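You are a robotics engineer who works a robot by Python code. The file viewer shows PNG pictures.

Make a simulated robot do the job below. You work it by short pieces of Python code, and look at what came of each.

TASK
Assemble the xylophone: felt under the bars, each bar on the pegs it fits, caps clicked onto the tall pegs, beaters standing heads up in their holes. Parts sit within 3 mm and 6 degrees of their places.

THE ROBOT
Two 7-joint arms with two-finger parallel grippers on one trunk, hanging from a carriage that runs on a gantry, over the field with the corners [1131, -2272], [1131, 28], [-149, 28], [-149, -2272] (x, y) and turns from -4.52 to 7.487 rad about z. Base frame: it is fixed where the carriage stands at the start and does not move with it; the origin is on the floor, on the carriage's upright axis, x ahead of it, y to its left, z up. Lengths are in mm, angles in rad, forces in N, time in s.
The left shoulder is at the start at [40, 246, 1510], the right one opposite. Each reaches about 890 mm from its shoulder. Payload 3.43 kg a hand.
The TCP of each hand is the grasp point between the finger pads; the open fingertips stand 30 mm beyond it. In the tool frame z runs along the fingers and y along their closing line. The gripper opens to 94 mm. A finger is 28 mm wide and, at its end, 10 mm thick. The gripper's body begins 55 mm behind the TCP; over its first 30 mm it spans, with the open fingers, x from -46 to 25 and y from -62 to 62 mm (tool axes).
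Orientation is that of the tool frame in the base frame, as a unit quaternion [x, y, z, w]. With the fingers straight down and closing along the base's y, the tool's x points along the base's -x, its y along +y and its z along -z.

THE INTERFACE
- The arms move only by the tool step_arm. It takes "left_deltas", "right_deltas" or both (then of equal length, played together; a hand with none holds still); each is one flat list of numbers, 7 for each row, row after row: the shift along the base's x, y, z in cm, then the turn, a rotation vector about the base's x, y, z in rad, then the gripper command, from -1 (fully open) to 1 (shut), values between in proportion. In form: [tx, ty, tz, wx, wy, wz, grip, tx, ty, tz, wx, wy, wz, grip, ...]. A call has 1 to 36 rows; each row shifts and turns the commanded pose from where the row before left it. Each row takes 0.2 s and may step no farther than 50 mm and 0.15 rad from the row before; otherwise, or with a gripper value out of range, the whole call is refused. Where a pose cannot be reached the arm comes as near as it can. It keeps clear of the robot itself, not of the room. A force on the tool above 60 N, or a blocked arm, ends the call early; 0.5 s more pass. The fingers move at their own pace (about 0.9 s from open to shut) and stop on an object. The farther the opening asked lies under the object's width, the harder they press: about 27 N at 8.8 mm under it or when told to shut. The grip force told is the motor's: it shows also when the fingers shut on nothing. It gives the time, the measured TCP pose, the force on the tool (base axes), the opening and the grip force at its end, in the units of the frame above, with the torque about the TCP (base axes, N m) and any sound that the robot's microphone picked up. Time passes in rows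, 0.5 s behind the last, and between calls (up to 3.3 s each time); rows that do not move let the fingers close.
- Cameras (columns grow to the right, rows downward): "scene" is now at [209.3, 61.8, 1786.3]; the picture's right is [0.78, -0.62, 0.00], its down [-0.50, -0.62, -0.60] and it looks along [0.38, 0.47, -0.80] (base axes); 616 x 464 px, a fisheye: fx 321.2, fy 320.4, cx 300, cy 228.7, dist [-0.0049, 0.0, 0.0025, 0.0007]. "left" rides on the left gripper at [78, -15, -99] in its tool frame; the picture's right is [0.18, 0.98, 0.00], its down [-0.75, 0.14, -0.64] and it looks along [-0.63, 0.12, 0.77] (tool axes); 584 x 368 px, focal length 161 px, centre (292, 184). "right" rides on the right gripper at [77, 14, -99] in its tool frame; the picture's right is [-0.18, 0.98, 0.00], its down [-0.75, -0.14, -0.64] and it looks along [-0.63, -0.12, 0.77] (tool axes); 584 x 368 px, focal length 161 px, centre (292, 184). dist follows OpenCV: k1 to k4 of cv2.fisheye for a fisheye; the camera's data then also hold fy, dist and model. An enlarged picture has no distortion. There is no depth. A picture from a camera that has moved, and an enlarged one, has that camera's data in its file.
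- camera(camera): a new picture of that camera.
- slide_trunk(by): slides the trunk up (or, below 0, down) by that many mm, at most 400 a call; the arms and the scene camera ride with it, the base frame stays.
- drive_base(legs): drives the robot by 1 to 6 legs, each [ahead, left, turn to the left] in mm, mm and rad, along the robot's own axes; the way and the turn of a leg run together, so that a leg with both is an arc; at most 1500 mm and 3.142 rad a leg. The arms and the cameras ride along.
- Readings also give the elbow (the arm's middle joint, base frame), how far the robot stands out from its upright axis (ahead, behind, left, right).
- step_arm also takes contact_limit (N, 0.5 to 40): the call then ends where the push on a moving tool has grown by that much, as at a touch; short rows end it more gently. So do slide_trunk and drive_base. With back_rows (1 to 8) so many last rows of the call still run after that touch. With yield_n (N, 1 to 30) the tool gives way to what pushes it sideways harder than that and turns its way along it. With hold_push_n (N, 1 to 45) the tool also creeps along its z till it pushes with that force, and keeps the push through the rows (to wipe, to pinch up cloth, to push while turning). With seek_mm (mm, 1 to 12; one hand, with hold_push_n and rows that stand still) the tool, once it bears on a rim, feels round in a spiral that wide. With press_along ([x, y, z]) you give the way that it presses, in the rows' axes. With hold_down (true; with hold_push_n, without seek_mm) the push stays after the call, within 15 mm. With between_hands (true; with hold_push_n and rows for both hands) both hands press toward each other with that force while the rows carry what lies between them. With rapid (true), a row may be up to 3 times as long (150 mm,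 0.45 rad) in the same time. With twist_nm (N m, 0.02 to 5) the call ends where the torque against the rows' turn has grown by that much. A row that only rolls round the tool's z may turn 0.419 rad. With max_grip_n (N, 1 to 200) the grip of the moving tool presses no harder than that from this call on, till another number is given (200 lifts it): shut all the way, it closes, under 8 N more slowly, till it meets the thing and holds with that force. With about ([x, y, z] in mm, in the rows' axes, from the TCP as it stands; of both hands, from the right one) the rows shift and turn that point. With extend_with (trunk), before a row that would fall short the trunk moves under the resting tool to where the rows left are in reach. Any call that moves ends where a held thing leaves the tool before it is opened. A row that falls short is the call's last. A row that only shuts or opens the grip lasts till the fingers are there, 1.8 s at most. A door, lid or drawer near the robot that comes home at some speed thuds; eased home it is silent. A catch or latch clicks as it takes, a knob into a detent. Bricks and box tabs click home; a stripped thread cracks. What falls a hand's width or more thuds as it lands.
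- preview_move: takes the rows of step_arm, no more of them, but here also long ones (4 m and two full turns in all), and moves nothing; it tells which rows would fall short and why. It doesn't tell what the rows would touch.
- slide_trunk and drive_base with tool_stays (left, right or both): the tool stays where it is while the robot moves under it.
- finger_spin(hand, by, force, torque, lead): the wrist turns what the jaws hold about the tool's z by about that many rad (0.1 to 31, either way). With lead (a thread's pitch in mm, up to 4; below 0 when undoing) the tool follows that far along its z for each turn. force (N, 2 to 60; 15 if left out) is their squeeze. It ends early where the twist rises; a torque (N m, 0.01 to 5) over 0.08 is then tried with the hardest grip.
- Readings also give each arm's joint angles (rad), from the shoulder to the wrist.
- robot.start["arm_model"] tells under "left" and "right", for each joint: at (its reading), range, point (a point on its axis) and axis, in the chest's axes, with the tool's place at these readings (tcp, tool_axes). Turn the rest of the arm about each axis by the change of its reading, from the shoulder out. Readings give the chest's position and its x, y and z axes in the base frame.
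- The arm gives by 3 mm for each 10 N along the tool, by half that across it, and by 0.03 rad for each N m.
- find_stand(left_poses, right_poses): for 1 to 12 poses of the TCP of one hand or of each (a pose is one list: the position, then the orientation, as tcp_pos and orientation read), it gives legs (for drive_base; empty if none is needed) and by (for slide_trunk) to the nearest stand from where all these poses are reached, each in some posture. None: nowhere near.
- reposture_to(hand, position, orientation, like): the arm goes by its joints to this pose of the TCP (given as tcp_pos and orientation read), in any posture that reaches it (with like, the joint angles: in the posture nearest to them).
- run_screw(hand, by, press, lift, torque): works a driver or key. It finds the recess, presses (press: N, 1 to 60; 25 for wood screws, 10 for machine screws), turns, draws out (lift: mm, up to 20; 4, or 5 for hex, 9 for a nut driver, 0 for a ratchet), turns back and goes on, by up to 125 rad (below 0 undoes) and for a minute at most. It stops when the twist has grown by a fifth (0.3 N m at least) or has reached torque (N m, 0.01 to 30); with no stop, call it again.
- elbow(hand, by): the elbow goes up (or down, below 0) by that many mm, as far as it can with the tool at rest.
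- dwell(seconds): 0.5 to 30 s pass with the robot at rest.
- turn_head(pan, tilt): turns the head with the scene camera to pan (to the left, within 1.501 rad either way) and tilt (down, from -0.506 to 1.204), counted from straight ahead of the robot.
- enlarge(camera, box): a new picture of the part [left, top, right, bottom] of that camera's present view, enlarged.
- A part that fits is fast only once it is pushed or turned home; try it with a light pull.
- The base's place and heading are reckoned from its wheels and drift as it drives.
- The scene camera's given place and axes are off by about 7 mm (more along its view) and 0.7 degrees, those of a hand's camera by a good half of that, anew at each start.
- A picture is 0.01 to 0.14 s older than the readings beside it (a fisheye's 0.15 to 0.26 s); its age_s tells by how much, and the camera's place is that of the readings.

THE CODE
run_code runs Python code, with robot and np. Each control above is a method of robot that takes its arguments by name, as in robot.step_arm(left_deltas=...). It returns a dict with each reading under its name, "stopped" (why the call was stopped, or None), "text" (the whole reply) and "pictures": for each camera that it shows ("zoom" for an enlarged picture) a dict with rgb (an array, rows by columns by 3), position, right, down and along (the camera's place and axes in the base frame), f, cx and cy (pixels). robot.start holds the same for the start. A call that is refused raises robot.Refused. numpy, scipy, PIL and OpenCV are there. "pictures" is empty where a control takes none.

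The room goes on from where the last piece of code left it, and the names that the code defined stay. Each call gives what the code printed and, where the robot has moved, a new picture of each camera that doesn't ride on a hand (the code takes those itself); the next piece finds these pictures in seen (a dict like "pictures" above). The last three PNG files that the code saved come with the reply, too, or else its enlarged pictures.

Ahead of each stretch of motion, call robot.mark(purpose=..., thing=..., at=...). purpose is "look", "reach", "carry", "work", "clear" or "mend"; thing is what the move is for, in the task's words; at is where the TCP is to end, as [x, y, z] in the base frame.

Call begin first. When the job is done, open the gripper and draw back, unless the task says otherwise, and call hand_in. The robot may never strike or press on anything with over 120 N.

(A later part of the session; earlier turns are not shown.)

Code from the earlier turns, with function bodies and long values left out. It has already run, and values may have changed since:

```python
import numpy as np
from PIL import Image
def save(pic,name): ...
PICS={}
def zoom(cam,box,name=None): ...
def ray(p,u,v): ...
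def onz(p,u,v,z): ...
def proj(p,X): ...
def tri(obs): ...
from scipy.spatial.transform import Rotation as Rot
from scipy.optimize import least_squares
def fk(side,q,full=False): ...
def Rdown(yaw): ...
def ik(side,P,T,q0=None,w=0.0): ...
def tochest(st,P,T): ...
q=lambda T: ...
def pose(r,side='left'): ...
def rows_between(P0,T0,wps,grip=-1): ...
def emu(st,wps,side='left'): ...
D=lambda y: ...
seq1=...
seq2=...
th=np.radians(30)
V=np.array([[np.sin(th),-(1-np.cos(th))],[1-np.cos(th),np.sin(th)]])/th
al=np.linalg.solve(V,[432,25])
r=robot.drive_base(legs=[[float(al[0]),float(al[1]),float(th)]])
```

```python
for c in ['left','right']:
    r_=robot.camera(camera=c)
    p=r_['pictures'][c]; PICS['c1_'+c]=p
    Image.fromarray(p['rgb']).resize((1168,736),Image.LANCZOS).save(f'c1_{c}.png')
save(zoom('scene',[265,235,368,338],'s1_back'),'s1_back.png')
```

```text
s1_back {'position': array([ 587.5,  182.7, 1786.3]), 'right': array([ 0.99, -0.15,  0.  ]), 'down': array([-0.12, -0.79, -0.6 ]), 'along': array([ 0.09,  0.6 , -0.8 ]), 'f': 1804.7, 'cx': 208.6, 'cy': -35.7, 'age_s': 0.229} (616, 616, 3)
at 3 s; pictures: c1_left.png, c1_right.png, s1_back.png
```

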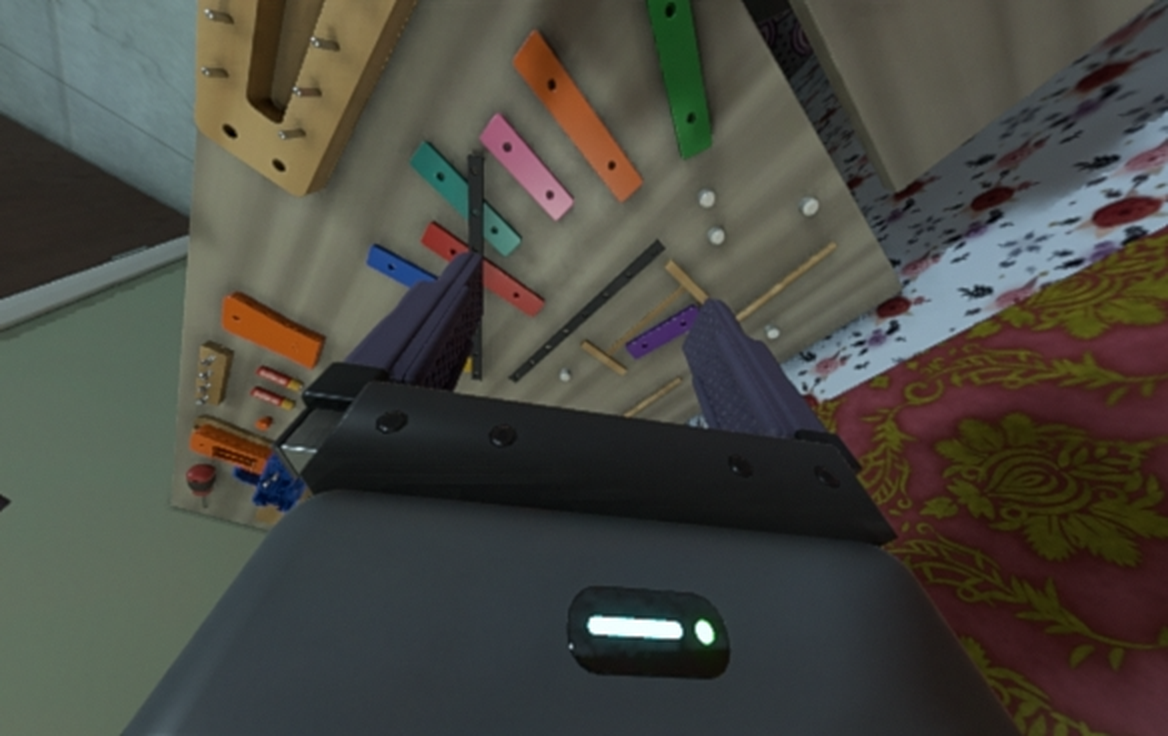

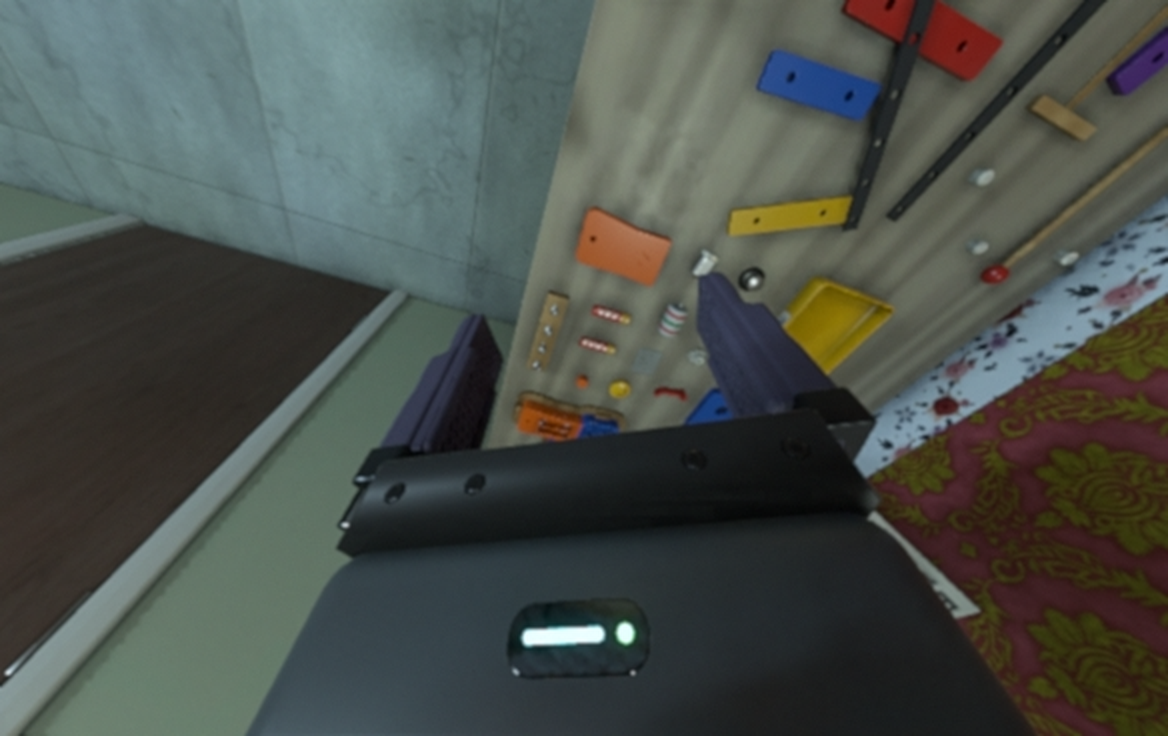

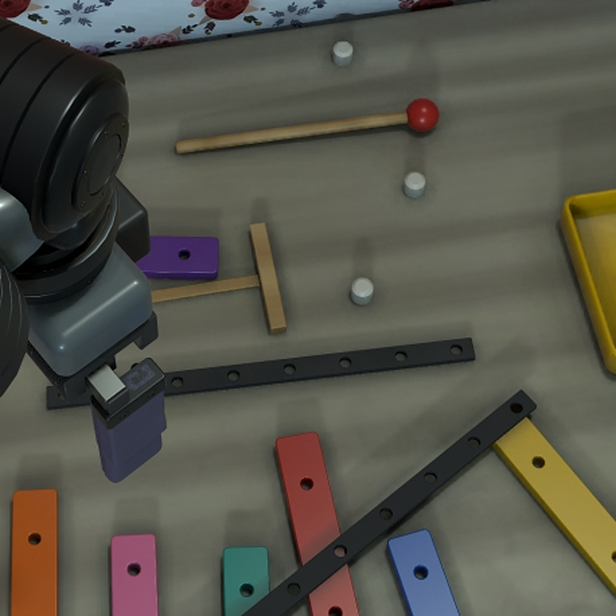

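```python
import cv2
from scipy import ndimage as ndi
CAL={'scene':np.zeros(6),'left':np.zeros(6),'right':np.zeros(6)}
def corr(p,c=None,g=None):
    "calibrated copy of a picture's camera"
    c=CAL[p['cam']] if c is None else c
    q=dict(p);Rc=np.c_[p['right'],p['down'],p['along']]
    U,_,Vt=np.linalg.svd(Rc);Rc=U@Vt
    pos=np.array(p['position'])+Rc@c[3:6];Rn=Rc@Rot.from_rotvec(c[:3]).as_matrix()
    if g is None:g=DRIFT.get(p.get('stand',1))
    if g is not None:
        Rz=Rot.from_euler('z',g[2]).as_matrix();pos=Rz@pos+[g[0],g[1],0];Rn=Rz@Rn
    q['position']=pos;q['right'],q['down'],q['along']=Rn.T
    return q
DRIFT={0:np.zeros(3),1:np.zeros(3)}
STAND=1
for k,p in PICS.items():
    p['cam']='scene' if k[0]=='s' else ('left' if k.startswith('l') or k.endswith('left') and k[0]=='c' else 'right')
    p['stand']=int(k[1])
def snap(cam):
    p=robot.camera(camera=cam)['pictures'][cam];p['cam']=cam;p['stand']=STAND;return p
def zbox(cam,box):
    p=robot.enlarge(camera=cam,box=[float(b) for b in box])['pictures']['zoom'];p['cam']=cam;p['stand']=STAND;return p
def zat(full,X,mag=6):
    u,v=proj(corr(full),X)[0];H,W=full['rgb'].shape[:2]
    w,h=(W/mag,W/mag) if full['cam']=='scene' else (W/mag,H/mag)
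    l=np.clip(u-w/2,0,W-w);t=np.clip(v-h/2,0,H-h)
    return zbox(full['cam'],[int(l),int(t),int(l)+int(np.ceil(w)),int(t)+int(np.ceil(h))] if int(l)+int(np.ceil(w))<=W and int(t)+int(np.ceil(h))<=H else [l,t,l+w,t+h])
def ortho(q,z,x0,x1,y0,y1,res=0.25):
    xs=np.arange(x0,x1,res);ys=np.arange(y1,y0,-res);XX,YY=np.meshgrid(xs,ys)
    P=np.c_[XX.ravel(),YY.ravel(),np.full(XX.size,z)]
    uv=proj(q,P).astype(np.float32);uv[(P-q['position'])@q['along']<1]=-100
    return cv2.remap(q['rgb'],uv[:,0].reshape(XX.shape),uv[:,1].reshape(XX.shape),cv2.INTER_CUBIC)
def samp(q,P,img=None):
    uv=proj(q,P.reshape(-1,3));im=q['rgb'].astype(float) if img is None else img
    return np.stack([ndi.map_coordinates(im[...,c],[uv[:,1],uv[:,0]],order=1,cval=np.nan) for c in range(3)],-1).reshape(P.shape[:-1]+(3,))
def fitcircle(q,X,r0,search=2.0,dr=1.2,mode='any'):
    "centre of a level circle near X by radial edges; returns centre, radius, rms"
    X=np.array(X,float);ang=np.linspace(0,2*np.pi,48,endpoint=False);dirs=np.c_[np.cos(ang),np.sin(ang),0*ang]
    im=ndi.gaussian_filter(q['rgb'].astype(float),(0.7,0.7,0))
    g=np.arange(-search,search+.01,0.25);C=X+np.array([[a,b,0] for a in g for b in g])
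    I=samp(q,C[:,None,:]+dirs[None]*(r0-0.6),im);O=samp(q,C[:,None,:]+dirs[None]*(r0+0.6),im)
    sc=np.sqrt(np.linalg.norm(O-I,axis=-1)) if mode=='any' else np.sqrt(np.maximum((O-I).sum(-1)*(1 if mode=='dark' else -1),0))
    sc=sc.mean(1)
    if np.isnan(sc).all():return None
    c=C[np.nanargmax(sc)];r=r0
    for it in range(3):
        rs=np.arange(r-dr,r+dr+.01,0.05);V=samp(q,c+dirs[:,None,:]*rs[None,:,None],im)
        if np.isnan(V).any():return None
        G=np.gradient(ndi.gaussian_filter1d(V,2,axis=1),axis=1)
        G=np.linalg.norm(G,axis=-1) if mode=='any' else np.maximum(G.sum(-1)*(1 if mode=='dark' else -1),0)
        Wt=np.maximum(G-0.6*G.max(1,keepdims=True),0)+1e-9;re=(Wt*rs).sum(1)/Wt.sum(1)
        E=c[:2]+dirs[:,:2]*re[:,None]
        f=least_squares(lambda a:np.linalg.norm(E-a[:2],axis=1)-a[2],[c[0],c[1],r],loss='soft_l1',f_scale=0.1)
        c=np.array([f.x[0],f.x[1],X[2]]);r=f.x[2];dr=max(0.7,dr*0.8)
    return c,r,float(np.sqrt(np.mean(f.fun**2)))
S1=PICS['s1_bars'];S1l=PICS['s1_left'];F1=PICS['s1_frame'];L1=PICS['c1_left'];R1=PICS['c1_right'];S=PICS['s0_bars'];F=PICS['s0_frame'];R=PICS['r0_a'];L=PICS['l0_a']
h=lambda u,v:(u/2-.25,v/2-.25)
clicks={
'pinkN':[(S1,61,366),(S,244,408),(R,491,151),(L,218,270),(L1,*h(507,147))],
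'pinkF':[(S1,59,284),(S,201,352),(R,548,146),(L,258,279),(L1,*h(550,195))],
'tealN':[(S1,164.5,405.5),(S,346,392),(L1,*h(440,176.5))],
'tealF':[(S1,161.5,302.5),(S,294,323.5),(L1,*h(494,230))],
'redN':[(S1,242,324),(S,368,306),(R,418,263),(L1,*h(453,252)),(R1,*h(890,4))],
'redF':[(S1,216,206),(S,291,234.5),(L1,*h(516,295)),(R1,*h(962,46))],
'blueN':[(S1,351.5,378),(S,476.5,300),(R,360,311),(L1,*h(391,267)),(R1,*h(791,77))],
'blueF':[(S1,320,287),(S,410,251),(R1,*h(849,95.5))],
'yellowN':[(S1,499,273),(S,538,175),(R1,*h(756,220))],
'yellowF':[(S1,427,187),(S,445,142.5),(R1,*h(823,213))],
'orangeN':[(S1l,264.5,408),(S,170.5,453),(R,549,72),(L,235,231),(L1,*h(551,84))],
'orangeF':[(S1l,265.5,288),(S,110.5,370.5),(L1,*h(611.5,165.5))],
'greenN':[(S1l,119,368),(L,303,165),(L1,*h(670.5,11))],
'greenF':[(S1l,157,266),(L1,*h(690.5,118))],
'holeF':[(F1,524,286.5),(F,468.5,119.5),(R,302,305),(L1,*h(279,165.5))],
'holeN':[(F1,534,343),(F,505,156),(R,272,309),(L1,*h(230,131))]}
OBS=[]  # (point name, picture, u, v, sigma px)
for n,os_ in clicks.items():
    for p,u,v in os_:OBS.append((n,p,u,v,0.7))
PTS={n:tri(o)[0] for n,o in clicks.items()}
def bundle(OBS,verbose=True,level=True):
    names=sorted({o[0] for o in OBS});cams=['scene','left','right'];stands=[s for s in DRIFT if s!=1]
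    x0=np.r_[np.concatenate([CAL[c] for c in cams]),np.concatenate([DRIFT[s] for s in stands]),np.concatenate([PTS[n] for n in names])]
    groups={}
    for o in OBS:groups.setdefault(id(o[1]),[]).append(o)
    G=[(g[0][1],[names.index(o[0]) for o in g],np.array([[o[2],o[3]] for o in g]),np.array([o[4] for o in g])) for g in groups.values()]
    bars=[i for i,n in enumerate(names) if n[:-1] in('pink','teal','red','blue','yellow','orange','green','purple')]
    k=18+3*len(stands)
    def f(x,raw=False):
        cal={c:x[6*i:6*i+6] for i,c in enumerate(cams)};dr={s:x[18+3*i:21+3*i] for i,s in enumerate(stands)};dr[1]=np.zeros(3);P=x[k:].reshape(-1,3);out=[]
        for p,idx,uv,sg in G:
            e=(proj(corr(p,cal[p['cam']],dr[p['stand']]),P[idx])-uv)
            out.append((e/sg[:,None]).ravel())
        if raw:return out
        out.append(cal['scene']/np.r_[[.008]*3,5,5,8])
        for c in('left','right'):out.append(cal[c]/np.r_[[.005]*3,2.5,2.5,4])
        for s in stands:out.append(dr[s]/[8,8,.01])
        if level:out.append((P[bars,2]-P[bars,2].mean())/0.3)
        return np.concatenate(out)
    r=least_squares(f,x0,loss='soft_l1',x_scale='jac');x=r.x
    for i,c in enumerate(cams):CAL[c]=x[6*i:6*i+6]
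    for i,s in enumerate(stands):DRIFT[s]=x[18+3*i:21+3*i]
    for n,P in zip(names,x[k:].reshape(-1,3)):PTS[n]=P
    sd=np.sqrt(np.diag(np.linalg.inv(r.jac.T@r.jac)))
    if verbose:
        print('rms',np.sqrt(np.mean(np.concatenate(f(x,True))**2)))
        for i,c in enumerate(cams):print(c,np.degrees(CAL[c][:3]),CAL[c][3:],'sd',np.degrees(sd[6*i:6*i+3]),sd[6*i+3:6*i+6])
        print({s:DRIFT[s]*[1,1,57.3] for s in stands})
        for j,n in enumerate(names):print(n,PTS[n],sd[k+3*j:k+3*j+3])
bundle(OBS)
```

```text
rms 0.8715742721741603
scene [ 0.67 -0.91  0.45] [-1.08  3.14 -1.93] sd [0.16 0.22 0.24] [3.76 3.51 5.54]
left [ 0.05 -0.08 -1.45] [0.74 2.7  5.74] sd [0.24 0.24 0.3 ] [2.31 2.86 4.2 ]
right [ 0.05 -0.06 -0.03] [-0.98 -0.91 -2.24] sd [0.22 0.21 0.23] [2.36 2.33 4.14]
{0: array([ 2.46, -2.46, -0.05])}
blueF [733.42 498.84 808.06] [3.16 2.72 5.65]
blueN [739.83 444.56 808.14] [3.16 2.53 5.64]
greenF [465.05 573.93 808.1 ] [3.16 3.31 5.65]
greenN [440.31 517.3  808.11] [3.18 3.08 5.65]
holeF [700.35 351.1  829.36] [2.97 2.44 5.51]
holeN [699.47 319.12 829.3 ] [2.98 2.47 5.53]
orangeF [527.91 550.19 808.06] [2.95 3.09 5.65]
orangeN [521.13 481.38 808.19] [2.91 2.79 5.65]
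pinkF [579.82 524.96 808.04] [2.87 2.9  5.65]
pinkN [575.11 477.38 808.08] [2.85 2.71 5.65]
redF [681.65 557.51 808.1 ] [3.03 3.   5.64]
redN [683.62 484.47 807.99] [2.99 2.66 5.64]
tealF [638.65 504.29 808.08] [2.91 2.77 5.65]
tealN [630.89 446.28 808.12] [2.87 2.57 5.65]
yellowF [812.6  549.27 808.08] [3.56 2.98 5.65]
yellowN [841.22 490.22 808.11] [3.69 2.75 5.65]
at 3 s; pictures: none, as the robot has not moved
```

```python
def measure(full,names,r0=None,mag=6,sheet=None,keep=True,search=2.0):
    out={};tiles=[]
    for n in names:
        X=PTS[n];rr=r0 or RAD(n)
        u,v=proj(corr(full),X)[0];H,W=full['rgb'].shape[:2]
        if not(3<u<W-3 and 3<v<H-3):continue
        z=zat(full,X,mag) if mag else full
        q=corr(z);f=fitcircle(q,X,rr,search=search)
        if f is None:continue
        c,rad,rms=f;uv=proj(q,c)[0]
        t=cv2.resize(ortho(q,X[2],X[0]-8,X[0]+8,X[1]-8,X[1]+8,0.1),(160,160))
        cv2.circle(t,(int((c[0]-X[0]+8)*160),int((X[1]+8-c[1])*160)),int(rad*160),(0,255,0),1,cv2.LINE_AA,4)
        cv2.putText(t,n,(2,12),0,0.45,(255,255,255));tiles.append(t)
        out[n]=(z,uv,c,rad,rms)
        print(f'{n:9s}',c-X,f'r {rad:.2f} rms {rms:.2f}')
    if sheet and tiles:
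        while len(tiles)%8:tiles.append(0*tiles[0])
        Image.fromarray(np.vstack([np.hstack(tiles[i:i+8]) for i in range(0,len(tiles),8)])).save(sheet)
    return out
RAD=lambda n:4.2 if n.startswith('hole') else 3.2
allp=list(clicks)
fs=snap('scene');fl=snap('left');fr=snap('right')
Ms=measure(fs,allp,sheet='m_s.png');print()
Ml=measure(fl,[n for n in allp if n[:-1]!='yellow' and n!='blueF'],sheet='m_l.png');print()
Mr=measure(fr,['redN','redF','blueN','blueF','yellowN','yellowF'],sheet='m_r.png')
```

```text
pinkN     [-0.02  0.2   0.  ] r 3.56 rms 0.08
pinkF     [-0.16  0.18  0.  ] r 3.53 rms 0.07
tealN     [ 0.1  -0.03  0.  ] r 3.70 rms 0.06
tealF     [-0.15 -0.02  0.  ] r 3.67 rms 0.08
redN      [-0.18  0.33  0.  ] r 3.64 rms 0.04
redF      [-0.28  0.1   0.  ] r 3.55 rms 0.09
blueN     [-0.03  0.25  0.  ] r 3.94 rms 0.05
blueF     [-0.26  0.33  0.  ] r 3.85 rms 0.05
yellowN   [-0.15  0.22  0.  ] r 3.51 rms 0.05
yellowF   [-0.27  0.19  0.  ] r 3.46 rms 0.06
orangeN   [-0.36  0.23  0.  ] r 3.39 rms 0.08
orangeF   [ 0.01 -0.05  0.  ] r 3.37 rms 0.06
greenN    [-0.83  0.19  0.  ] r 3.44 rms 0.10
greenF    [-0.36  0.21  0.  ] r 3.51 rms 0.10
holeF     [-0.01  0.09  0.  ] r 4.69 rms 0.08
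holeN     [-0.26  0.38  0.  ] r 4.69 rms 0.07

pinkN     [-0.14  0.45  0.  ] r 3.56 rms 0.08
pinkF     [-0.23 -0.06  0.  ] r 3.71 rms 0.13
tealN     [-0.16  0.37  0.  ] r 3.51 rms 0.08
tealF     [-0.43  0.06  0.  ] r 3.60 rms 0.12
redN      [-0.48  0.31  0.  ] r 3.37 rms 0.06
redF      [-0.87 -0.36  0.  ] r 3.42 rms 0.09
blueN     [-0.15  0.02  0.  ] r 3.40 rms 0.08
orangeN   [-0.02  0.41  0.  ] r 3.38 rms 0.13
orangeF   [ 0.06 -0.04  0.  ] r 3.48 rms 0.08
greenN    [0.06 0.49 0.  ] r 3.50 rms 0.18
greenF    [ 0.42 -0.15  0.  ] r 3.60 rms 0.12
holeF     [-0.15  0.61  0.  ] r 4.70 rms 0.07
holeN     [-0.05  0.58  0.  ] r 4.66 rms 0.08

redF      [0.36 0.67 0.  ] r 3.32 rms 0.12
blueN     [0.24 0.36 0.  ] r 3.52 rms 0.10
blueF     [0.14 0.62 0.  ] r 3.45 rms 0.13
yellowN   [0.23 0.45 0.  ] r 3.37 rms 0.05
yellowF   [0.3  0.46 0.  ] r 3.31 rms 0.08
at 3 s; pictures: m_s.png, m_l.png, m_r.png
```

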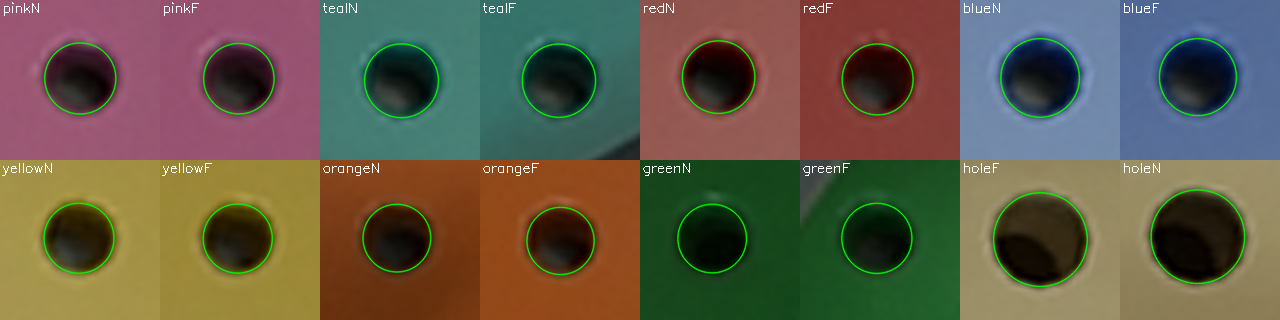

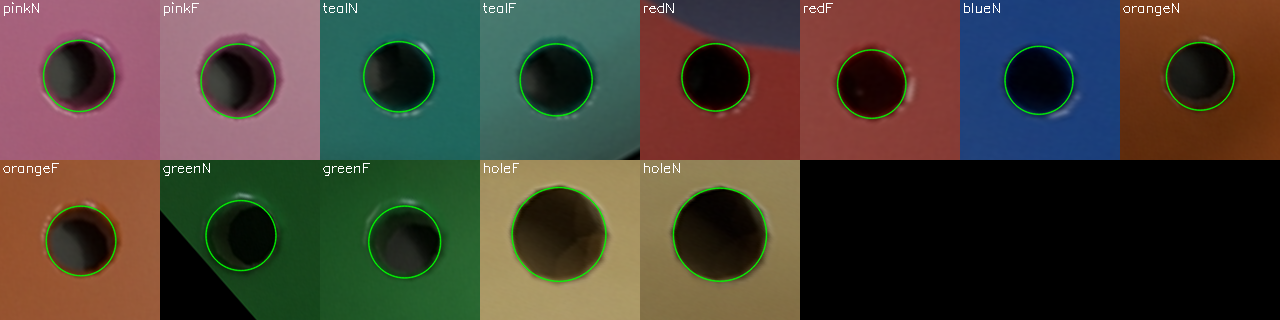

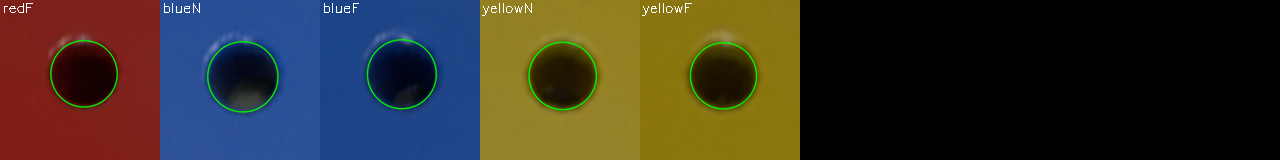

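```python
_corr0=corr
def corr(p,c=None,g=None,e=None):
    c=CAL[p['cam']] if c is None else c
    q=dict(p);Rc=np.c_[p['right'],p['down'],p['along']]
    U,_,Vt=np.linalg.svd(Rc);Rc=U@Vt
    if e is None:e=PERR.get(pkey(p))
    if e is not None:c=c+e
    pos=np.array(p['position'])+Rc@c[3:6];Rn=Rc@Rot.from_rotvec(c[:3]).as_matrix()
    if g is None:g=DRIFT.get(p.get('stand',1))
    if g is not None:
        Rz=Rot.from_euler('z',g[2]).as_matrix();pos=Rz@pos+[g[0],g[1],0];Rn=Rz@Rn
    q['position']=pos;q['right'],q['down'],q['along']=Rn.T
    q['cx']=p['cx']-.5;q['cy']=p['cy']-.5
    return q
PERR={}
pkey=lambda p:(p['cam'],)+tuple(np.round(p['position'],1))
OBS=[o[:4]+(1.0,) for o in OBS if o[1]['stand']==0]
def addobs(M,sig=1.0,skip=()):
    for n,(z,uv,c,rad,rms) in M.items():
        if n in skip:continue
        d=np.linalg.norm(c-z['position'])
        OBS.append((n,{k:v for k,v in z.items() if k!='rgb'},uv[0],uv[1],sig*max(0.7,0.12*z['f']/d)))
addobs(Ms);addobs(Ml);addobs(Mr)
robot.mark(purpose='reach',thing='felt strip',at=[564,557,927])
r=robot.slide_trunk(by=-100);ST=r;print(r['text'])
fs=snap('scene');fl=snap('left');fr=snap('right')
Ms=measure(fs,allp,sheet='m_s.png');print()
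Ml=measure(fl,[n for n in allp if n[:-1]!='yellow'],sheet='m_l.png');print()
Mr=measure(fr,['blueN','blueF','yellowN','yellowF'])
Image.fromarray(fl['rgb']).resize((1168,736),Image.LANCZOS).save('l.png')
```

```text
time: 4.7
left_tcp_pos: [564.1, 557.1, 926.8]
left_orientation: [-0.256, 0.967, 0.0, 0.0]
left_wrist_force: [-0.3, -0.4, 0.2]
left_wrist_torque: [0.01, 0.0, 0.0]
left_gripper_width: 94.1
left_grasp_force: 0.1
left_joint angles: [-0.061, -0.033, 0.435, 1.859, -0.024, -1.791, -0.412]
left_elbow: [353.8, 262.8, 1068.4]
right_tcp_pos: [883.7, 317.2, 964.2]
right_orientation: [-0.258, 0.966, 0.001, 0.0]
right_wrist_force: [-0.4, -1.0, 0.0]
right_wrist_torque: [0.0, 0.01, 0.0]
right_gripper_width: 94.0
right_grasp_force: 0.0
right_joint angles: [0.49, -0.26, -0.447, 1.152, 0.0, -1.703, 0.513]
right_elbow: [699.8, 5.5, 1137.9]
trunk travel left (down, up): [-563.0, 218.0]
robot x, y, heading: [433.3, 23.6, 0.52]
stands out: [586.0, 94.0, 460.0, 316.0]
chest position: [436.8, 25.1, 1408.1]
chest axes: [[0.8681, 0.4964, 0.0001], [-0.4964, 0.8681, 0.0], [-0.0001, -0.0001, 1.0]]
head pan, tilt: [0.897, 0.925]
pinkN     [0.59 0.12 0.  ] r 3.55 rms 0.08
pinkF     [0.58 0.04 0.  ] r 3.52 rms 0.07
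tealN     [0.52 0.28 0.  ] r 3.71 rms 0.06
tealF     [0.46 0.11 0.  ] r 3.67 rms 0.10
redN      [0.36 0.63 0.  ] r 3.64 rms 0.06
redF      [0.4  0.21 0.  ] r 3.53 rms 0.06
blueN     [0.91 0.08 0.  ] r 3.94 rms 0.04
blueF     [0.67 0.24 0.  ] r 3.85 rms 0.06
yellowN   [0.72 0.4  0.  ] r 3.49 rms 0.06
yellowF   [0.47 0.66 0.  ] r 3.44 rms 0.05
orangeN   [0.21 0.17 0.  ] r 3.37 rms 0.08
orangeF   [0.32 0.22 0.  ] r 3.32 rms 0.11
greenN    [-0.74  1.68  0.  ] r 2.98 rms 0.20
greenF    [-2.21  0.12  0.  ] r 3.18 rms 0.26
holeF     [0.58 0.12 0.  ] r 4.71 rms 0.08
holeN     [0.47 0.26 0.  ] r 4.70 rms 0.06

pinkN     [-0.04  1.32  0.  ] r 3.57 rms 0.11
pinkF     [-0.14  0.51  0.  ] r 3.76 rms 0.17
tealN     [-0.28  1.37  0.  ] r 3.48 rms 0.10
tealF     [2.11 1.58 0.  ] r 2.95 rms 0.32
redN      [ 0.25 -2.11  0.  ] r 3.08 rms 0.28
redF      [-1.43  0.09  0.  ] r 3.35 rms 0.10
blueN     [-0.68  0.92  0.  ] r 3.36 rms 0.11
blueF     [-0.97  0.79  0.  ] r 3.09 rms 0.24
orangeN   [0.07 2.01 0.  ] r 2.81 rms 0.11
orangeF   [0.43 0.58 0.  ] r 3.21 rms 0.12
greenF    [1.1  0.47 0.  ] r 3.43 rms 0.20
holeF     [-0.49  1.79  0.  ] r 4.68 rms 0.09
holeN     [-0.29  1.74  0.  ] r 4.64 rms 0.09

blueN     [-1.82  0.05  0.  ] r 3.47 rms 0.14
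blueF     [-1.92  0.39  0.  ] r 3.44 rms 0.17
yellowN   [-1.66  0.33  0.  ] r 3.39 rms 0.07
yellowF   [-1.7   0.47  0.  ] r 3.33 rms 0.08
at 5 s; pictures: scene, m_s.png, m_l.png, l.png
```

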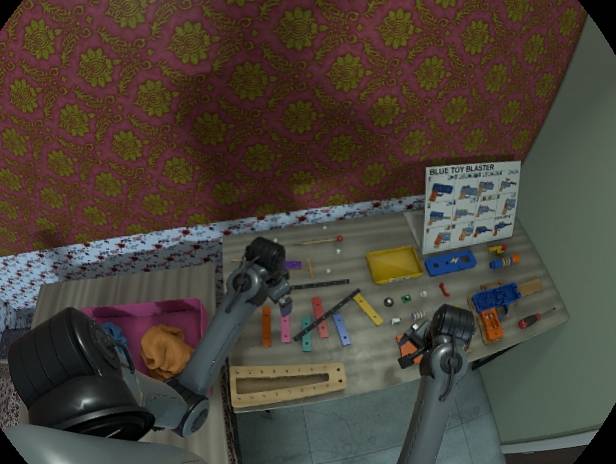

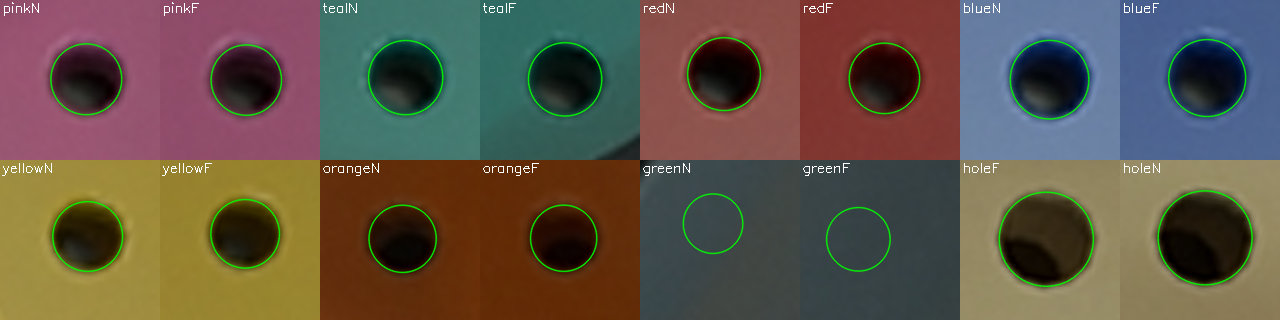

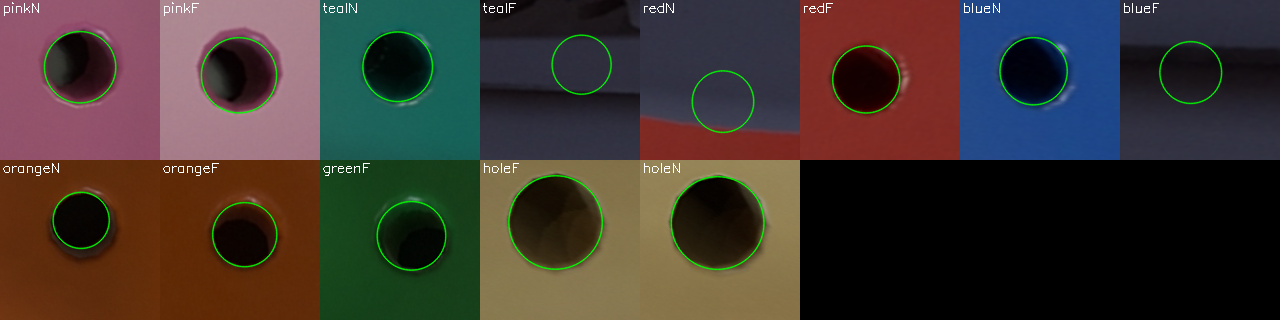

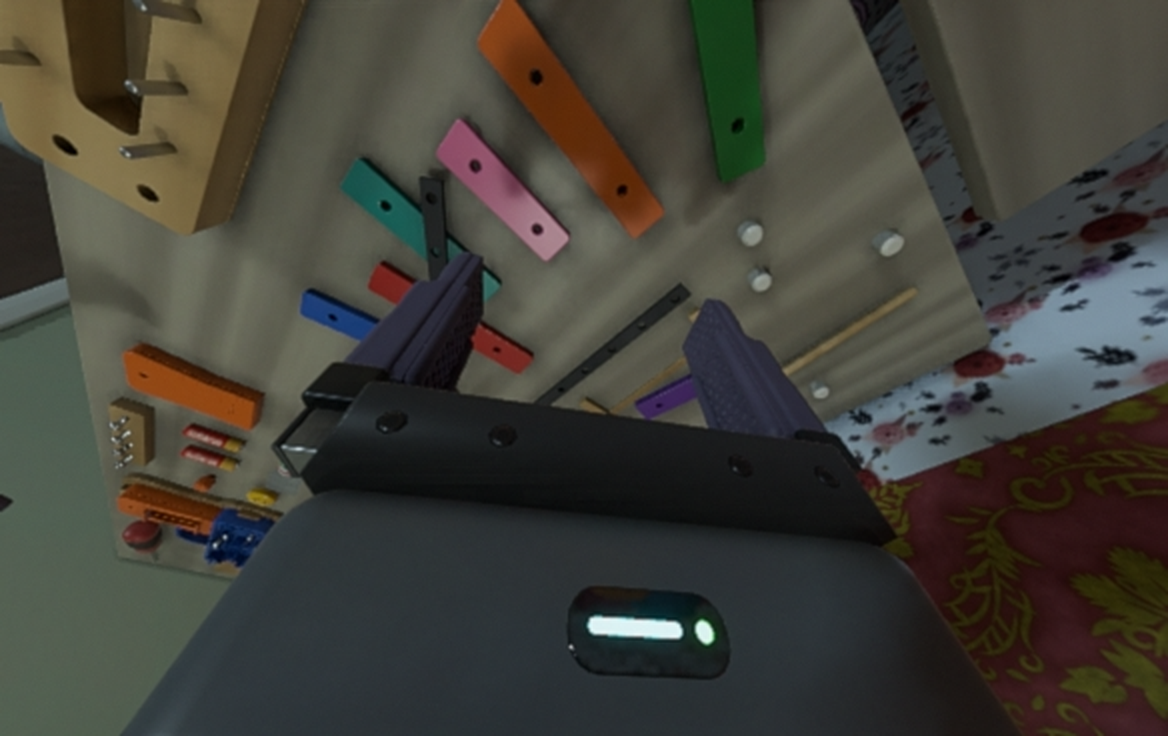

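```python
addobs(Ms,skip=('greenN','greenF'));addobs(Ml,skip=('tealF','redN','blueF','orangeN','orangeF'));addobs(Mr)
BARS=('pink','teal','red','blue','yellow','orange','green','purple')
EXTRA=[]
def bundle(OBS,verbose=True,show=None):
    names=sorted({o[0] for o in OBS});cams=['scene','left','right'];stands=[s for s in DRIFT if s!=1]
    groups={}
    for o in OBS:groups.setdefault(pkey(o[1]),[]).append(o)
    keys=list(groups);G=[]
    for kk in keys:
        g=groups[kk];p=g[0][1]
        # normalised image coordinates
        xy=np.array([[(o[2]+.5-o[1]['cx'])/o[1]['f'],(o[3]+.5-o[1]['cy'])/o[1]['f']] for o in g]);sg=np.array([o[4]/o[1]['f'] for o in g])
        G.append((p,[names.index(o[0]) for o in g],xy,sg))
    x0=np.r_[np.concatenate([CAL[c] for c in cams]),np.concatenate([DRIFT[s] for s in stands]),np.concatenate([PERR.get(kk,np.zeros(6)) for kk in keys]),np.concatenate([PTS[n] for n in names])]
    bars=[i for i,n in enumerate(names) if n[:-1] in BARS]
    k0=18+3*len(stands);k=k0+6*len(keys)
    def f(x,raw=False):
        cal={c:x[6*i:6*i+6] for i,c in enumerate(cams)};dr={s:x[18+3*i:21+3*i] for i,s in enumerate(stands)};dr[1]=np.zeros(3);P=x[k:].reshape(-1,3);E=x[k0:k].reshape(-1,6);out=[]
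        for (p,idx,xy,sg),e in zip(G,E):
            q=corr(p,cal[p['cam']],dr[p['stand']],e);Y=(P[idx]-q['position'])@np.c_[q['right'],q['down'],q['along']]
            out.append(((Y[:,:2]/Y[:,2:]-xy)/sg[:,None]).ravel())
        if raw:return out
        out.append(cal['scene']/np.r_[[.01]*3,5,5,8])
        for c in('left','right'):out.append(cal[c]/np.r_[[.007]*3,2.5,2.5,4])
        for s in stands:out.append(dr[s]/[8,8,.01])
        out.append((E/np.r_[[.0015]*3,[.4]*3]).ravel())
        out.append((P[bars,2]-P[bars,2].mean())/0.2)
        d=dict(zip(names,P))
        for fn in EXTRA:out.append(np.atleast_1d(fn(d)))
        return np.concatenate(out)
    r=least_squares(f,x0,x_scale='jac',max_nfev=15);r=least_squares(f,r.x,loss='soft_l1',f_scale=2,x_scale='jac',max_nfev=15);x=r.x
    for i,c in enumerate(cams):CAL[c]=x[6*i:6*i+6]
    for i,s in enumerate(stands):DRIFT[s]=x[18+3*i:21+3*i]
    for kk,e in zip(keys,x[k0:k].reshape(-1,6)):PERR[kk]=e
    for n,P in zip(names,x[k:].reshape(-1,3)):PTS[n]=P
    sd=np.sqrt(np.diag(np.linalg.inv(r.jac.T@r.jac)))
    if verbose:
        for kk,o in zip(keys,f(x,True)):print(kk[0],np.array(kk[1:]),len(o)//2,f'rms {np.sqrt(np.mean(o**2)):.2f}',np.degrees(PERR[kk][:3]),PERR[kk][3:])
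        for i,c in enumerate(cams):print(c,np.degrees(CAL[c][:3]),CAL[c][3:],'sd',np.degrees(sd[6*i:6*i+3]),sd[6*i+3:6*i+6])
        print({s:DRIFT[s]*[1,1,57.3] for s in stands})
        for j,n in enumerate(names):
            if show is None or any(n.startswith(s) for s in show):print(n,PTS[n],sd[k+3*j:k+3*j+3])
bundle(OBS)
for b in BARS[:-1]:d=PTS[b+'F']-PTS[b+'N'];print(b,round(np.linalg.norm(d[:2]),2),round(np.degrees(np.arctan2(d[1],d[0])),1))
```

```text
scene [ 209.3   61.8 1786.3] 14 rms 0.18 [ 0.08 -0.01 -0.01] [-0.   -0.08  0.02]
right [ 455.2   45.1 1162.2] 7 rms 1.66 [-0.03  0.02  0.05] [ 0.06  0.09 -0.02]
left [ 298.   383.5 1124.6] 4 rms 0.49 [ 0.06 -0.04 -0.01] [-0.1  -0.18  0.01]
scene [ 587.5  182.7 1786.3] 16 rms 0.27 [-0.01  0.01  0.  ] [ 0.    0.   -0.07]
left [ 503.6  504.4 1124.6] 13 rms 0.17 [-0.03  0.    0.  ] [-0.12  0.11  0.28]
right [ 809.6  291.2 1161. ] 5 rms 0.21 [ 0.1   0.02 -0.05] [-0.07 -0.24 -0.25]
scene [ 587.9  182.8 1686.1] 14 rms 0.26 [-0.06 -0.02  0.02] [-0.02  0.08  0.05]
left [ 505.3  504.5 1025. ] 8 rms 0.23 [-0.03  0.04 -0.02] [ 0.23  0.12 -0.25]
right [ 808.5  291.  1062.5] 4 rms 0.13 [-0.04 -0.04  0.01] [-0.03  0.12  0.26]
scene [ 0.53 -0.79  0.74] [-2.9   0.18 -1.53] sd [0.17 0.22 0.25] [3.36 3.02 3.66]
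left [-0.12  0.04 -1.01] [0.43 2.04 3.27] sd [0.17 0.21 0.24] [1.96 2.08 2.91]
right [ 0.28 -0.05  0.09] [-1.54 -1.1  -0.98] sd [0.18 0.23 0.24] [2.06 2.02 2.89]
{0: array([-0.33, -3.4 , -0.04])}
blueF [732.22 498.86 807.38] [2.34 2.14 2.97]
blueN [738.63 444.34 807.44] [2.29 2.09 2.97]
greenF [463.81 575.61 807.4 ] [2.46 2.4  2.97]
greenN [438.29 519.13 807.39] [2.41 2.36 2.98]
holeF [698.57 351.17 828.34] [2.23 2.03 2.95]
holeN [697.39 319.29 828.41] [2.25 2.05 2.97]
orangeF [526.69 551.35 807.38] [2.36 2.26 2.98]
orangeN [519.44 482.56 807.42] [2.27 2.18 2.98]
pinkF [578.54 525.64 807.42] [2.29 2.16 2.98]
pinkN [573.64 478.33 807.36] [2.24 2.11 2.97]
redF [680.58 557.77 807.37] [2.39 2.19 2.97]
redN [682.29 484.89 807.34] [2.28 2.09 2.98]
tealF [637.37 504.74 807.38] [2.27 2.11 2.98]
tealN [629.43 446.83 807.38] [2.21 2.06 2.97]
yellowF [811.61 548.89 807.38] [2.52 2.33 2.98]
yellowN [840.09 489.67 807.42] [2.5  2.28 2.98]
pink 47.57 84.1
teal 58.45 82.2
red 72.9 91.3
blue 54.9 96.7
yellow 65.7 115.7
orange 69.17 84.0
green 61.97 65.7
at 5 s; pictures: none, as the robot has not moved
```

```python
def showimg(a,name,scale=1,gain=1.0,gamma=1.0):
    a=np.clip(255*(a/255.)**gamma*gain,0,255).astype(np.uint8)
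    if scale!=1:a=cv2.resize(a,None,fx=scale,fy=scale,interpolation=cv2.INTER_CUBIC)
    Image.fromarray(a).save(name)
a=zat(fl,[615,475,810]);b=zat(fl,[560,600,803],5);c=zat(fl,[660,335,838],4);d=zat(fl,[470,630,806],5)
showimg(np.vstack([np.hstack([a['rgb'],b['rgb']]),np.hstack([c['rgb'],d['rgb']])]),'a.png',gamma=0.7)
a=zat(fr,[770,560,810],4);b=zat(fr,[740,660,805],4)
showimg(np.hstack([a['rgb'],b['rgb']]),'b.png',gamma=0.7)
zs=zat(fs,[700,530,808]);PICS['s2_felt']=zs
showimg(ortho(corr(zs),810,570,830,440,630,0.25),'c.png',gamma=0.7)
```

```text
at 5 s; pictures: a.png, b.png, c.png
```

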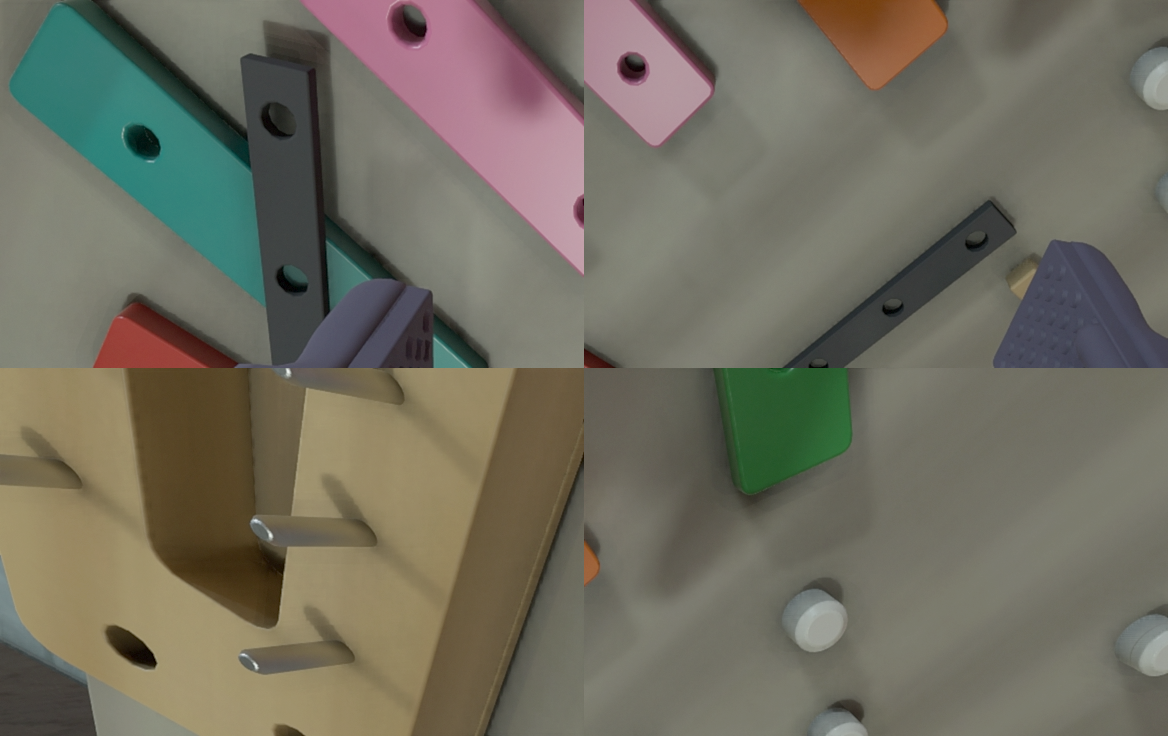

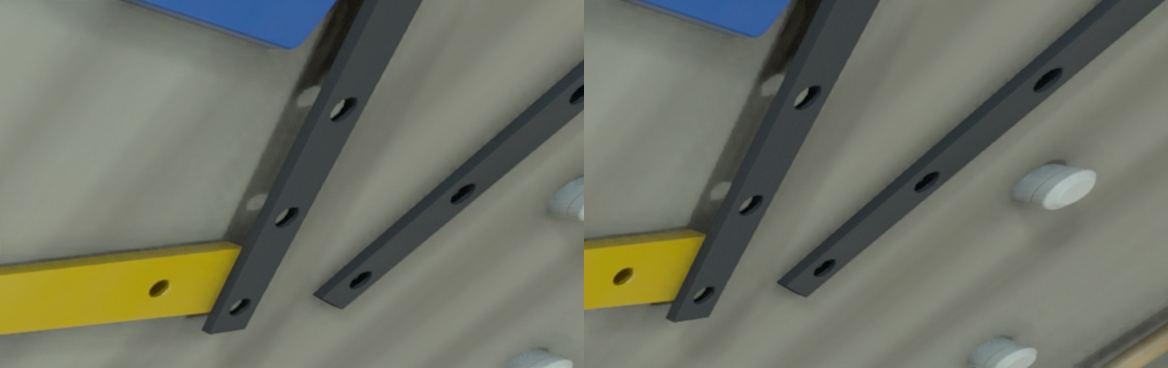

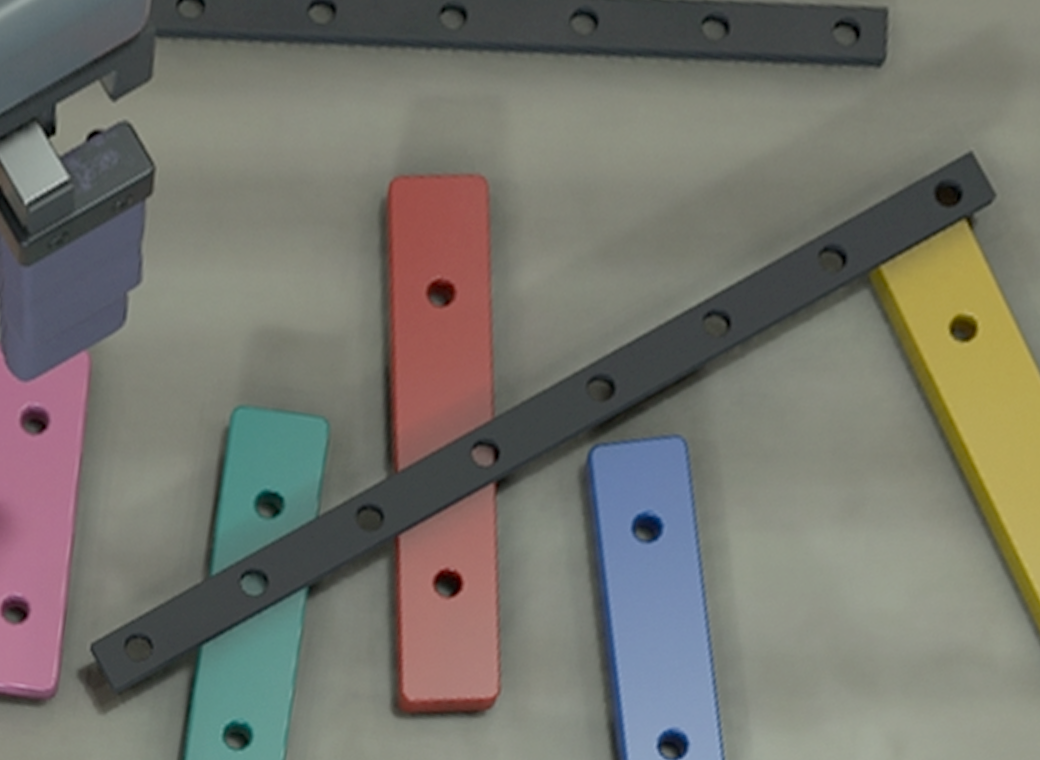

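```python
A0=np.array([570+138*.25,630-647*.25,810]);A7=np.array([570+948*.25,630-194*.25,810])
B7=np.array([570+846*.25,630-32*.25,810]);B2=np.array([570+190*.25,630-6*.25,810])
q=corr(zs);B7=onz(q,*proj(q,B7)[0],803);B2=onz(q,*proj(q,B2)[0],803)
for i in range(8):PTS[f'fA{i}']=A0+(A7-A0)*i/7;PTS[f'fB{i}']=B2+(B7-B2)*(i-2)/5
RAD=lambda n:4.6 if n.startswith('hole') else 3.4
fA=[f'fA{i}' for i in range(8)];fB=[f'fB{i}' for i in range(8)]
Ms=measure(fs,fA+fB[2:],sheet='m_s.png');print()
Ml=measure(fl,fA[:2]+fB[:5],sheet='m_l.png');print()
Mr=measure(fr,fA[4:]+fB[4:],sheet='m_r.png')
```

```text
fA0       [-0.03 -0.15  0.  ] r 3.70 rms 0.12
fA1       [ 0.33 -0.01  0.  ] r 3.33 rms 0.20
fA2       [ 0.01 -0.04  0.  ] r 3.57 rms 0.07
fA3       [ 0.26 -0.08  0.  ] r 3.27 rms 0.21
fA4       [ 0.01 -0.13  0.  ] r 3.54 rms 0.13
fA5       [ 0.23 -0.19  0.  ] r 3.51 rms 0.14
fA6       [ 0.18 -0.33  0.  ] r 3.57 rms 0.14
fA7       [0.18 0.1  0.  ] r 3.37 rms 0.11
fB2       [0.43 0.2  0.  ] r 3.23 rms 0.21
fB3       [0.33 0.35 0.  ] r 3.22 rms 0.22
fB4       [0.26 0.46 0.  ] r 3.22 rms 0.20
fB5       [0.4  0.13 0.  ] r 3.26 rms 0.21
fB6       [0.15 0.37 0.  ] r 3.16 rms 0.19
fB7       [0.17 0.34 0.  ] r 3.26 rms 0.17

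fA0       [ 0.96 -1.11  0.  ] r 3.45 rms 0.07
fA1       [ 1.19 -1.01  0.  ] r 3.42 rms 0.13
fB0       [ 0.42 -0.35  0.  ] r 3.10 rms 0.26
fB1       [0.38 0.02 0.  ] r 3.34 rms 0.16
fB2       [0.32 0.08 0.  ] r 3.43 rms 0.10
fB3       [0.32 0.04 0.  ] r 3.43 rms 0.07
fB4       [0.27 0.01 0.  ] r 3.47 rms 0.11

fA4       [-1.03  1.37  0.  ] r 3.46 rms 0.07
fA5       [-0.81  1.48  0.  ] r 3.47 rms 0.06
fA6       [-0.6   1.63  0.  ] r 3.46 rms 0.06
fA7       [-0.43  1.71  0.  ] r 3.45 rms 0.08
fB5       [0.11 0.48 0.  ] r 3.41 rms 0.08
fB6       [0.17 0.4  0.  ] r 3.38 rms 0.14
fB7       [0.17 0.36 0.  ] r 3.39 rms 0.07
at 5 s; pictures: m_s.png, m_l.png, m_r.png
```

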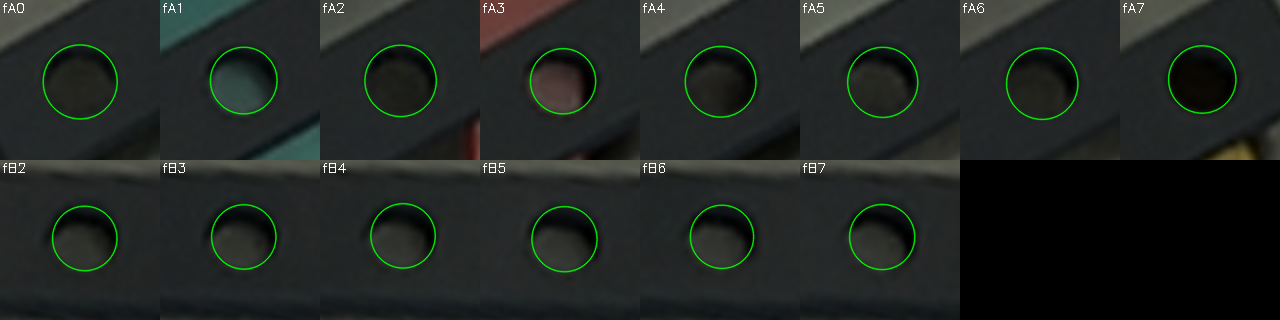

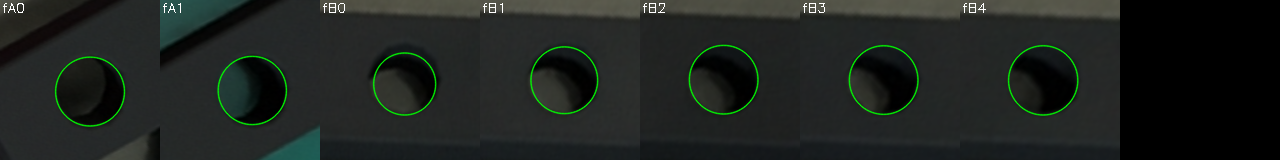

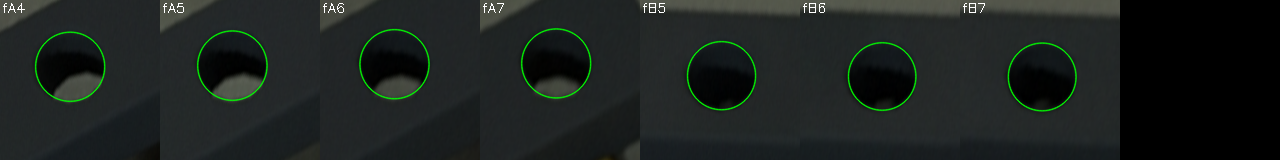

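```python
addobs(Ms,sig=2.5);addobs(Ml,skip=('fB0','fB1'));addobs(Mr)
def strip_con(pre):
    def fn(d):
        ids=[i for i in range(8) if pre+str(i) in d];P=np.array([d[pre+str(i)] for i in ids]);A=np.c_[np.ones(len(ids)),ids]
        c=np.linalg.lstsq(A,P,rcond=None)[0];return np.r_[((P-A@c)/0.05).ravel()]
    return fn
EXTRA=[strip_con('fA'),strip_con('fB')]
bundle(OBS,show=('f','red','hole'))
for s_,a,b in(('fA',0,7),('fB',2,7)):
    d=PTS[f'{s_}{b}']-PTS[f'{s_}{a}'];print(np.linalg.norm(d)/(b-a),np.degrees(np.arctan2(d[1],d[0])))
z1=zat(fs,[500,330,830]);z2=zat(fs,[630,335,830]);PICS['s2_f1']=z1;PICS['s2_f2']=z2
showimg(np.hstack([z1['rgb'],z2['rgb']]),'a.png')
showimg(np.hstack([ortho(corr(z1),828.4,400,570,270,400,0.25),ortho(corr(z2),828.4,570,730,270,400,0.25)]),'b.png')
```

```text
scene [ 209.3   61.8 1786.3] 14 rms 0.18 [ 0.09 -0.01 -0.01] [-0.   -0.08  0.02]
right [ 455.2   45.1 1162.2] 7 rms 1.66 [-0.03  0.02  0.06] [ 0.07  0.09 -0.03]
left [ 298.   383.5 1124.6] 4 rms 0.50 [ 0.06 -0.04 -0.01] [-0.11 -0.19  0.01]
scene [ 587.5  182.7 1786.3] 16 rms 0.27 [-0.01  0.01  0.  ] [ 0.    0.   -0.08]
left [ 503.6  504.4 1124.6] 13 rms 0.18 [-0.03  0.    0.  ] [-0.13  0.11  0.28]
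right [ 809.6  291.2 1161. ] 5 rms 0.19 [ 0.1   0.02 -0.05] [-0.08 -0.24 -0.25]
scene [ 587.9  182.8 1686.1] 28 rms 0.21 [-0.06 -0.02  0.02] [-0.02  0.08  0.05]
left [ 505.3  504.5 1025. ] 13 rms 0.17 [-0.04  0.04 -0.02] [ 0.25  0.13 -0.25]
right [ 808.5  291.  1062.5] 11 rms 0.12 [-0.05 -0.04 -0.  ] [-0.03  0.11  0.26]
scene [ 0.52 -0.78  0.74] [-3.   -0.04 -1.48] sd [0.16 0.22 0.24] [3.31 2.9  3.64]
left [-0.15  0.06 -0.99] [0.29 1.97 3.28] sd [0.15 0.2  0.23] [1.94 2.04 2.9 ]
right [ 0.26 -0.07  0.08] [-1.45 -1.1  -1.02] sd [0.17 0.22 0.23] [2.03 1.99 2.88]
{0: array([-0.48, -3.35, -0.05])}
fA0 [604.59 467.56 811.99] [2.23 2.07 2.93]
fA1 [633.47 483.68 812.03] [2.25 2.07 2.92]
fA2 [662.35 499.81 812.07] [2.28 2.09 2.92]
fA3 [691.23 515.94 812.11] [2.31 2.12 2.92]
fA4 [720.1  532.07 812.16] [2.36 2.17 2.93]
fA5 [748.98 548.2  812.19] [2.42 2.22 2.94]
fA6 [777.86 564.32 812.23] [2.48 2.3  2.96]
fA7 [806.73 580.45 812.27] [2.56 2.38 2.98]
fB2 [618.1  632.08 803.19] [2.51 2.36 3.03]
fB3 [651.16 630.8  803.15] [2.52 2.34 3.01]
fB4 [684.22 629.52 803.11] [2.53 2.33 3.  ]
fB5 [717.28 628.24 803.07] [2.55 2.36 3.  ]
fB6 [750.34 626.96 803.03] [2.58 2.41 3.02]
fB7 [783.39 625.68 802.99] [2.62 2.49 3.06]
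holeF [698.64 351.18 828.2 ] [2.22 2.02 2.93]
holeN [697.47 319.3  828.25] [2.23 2.03 2.94]
redF [680.71 557.8  807.26] [2.37 2.18 2.95]
redN [682.39 484.91 807.23] [2.27 2.08 2.95]
33.07570423091866 29.18328131840187
33.08275320792792 -2.216587062840004
at 5 s; pictures: a.png, b.png
```

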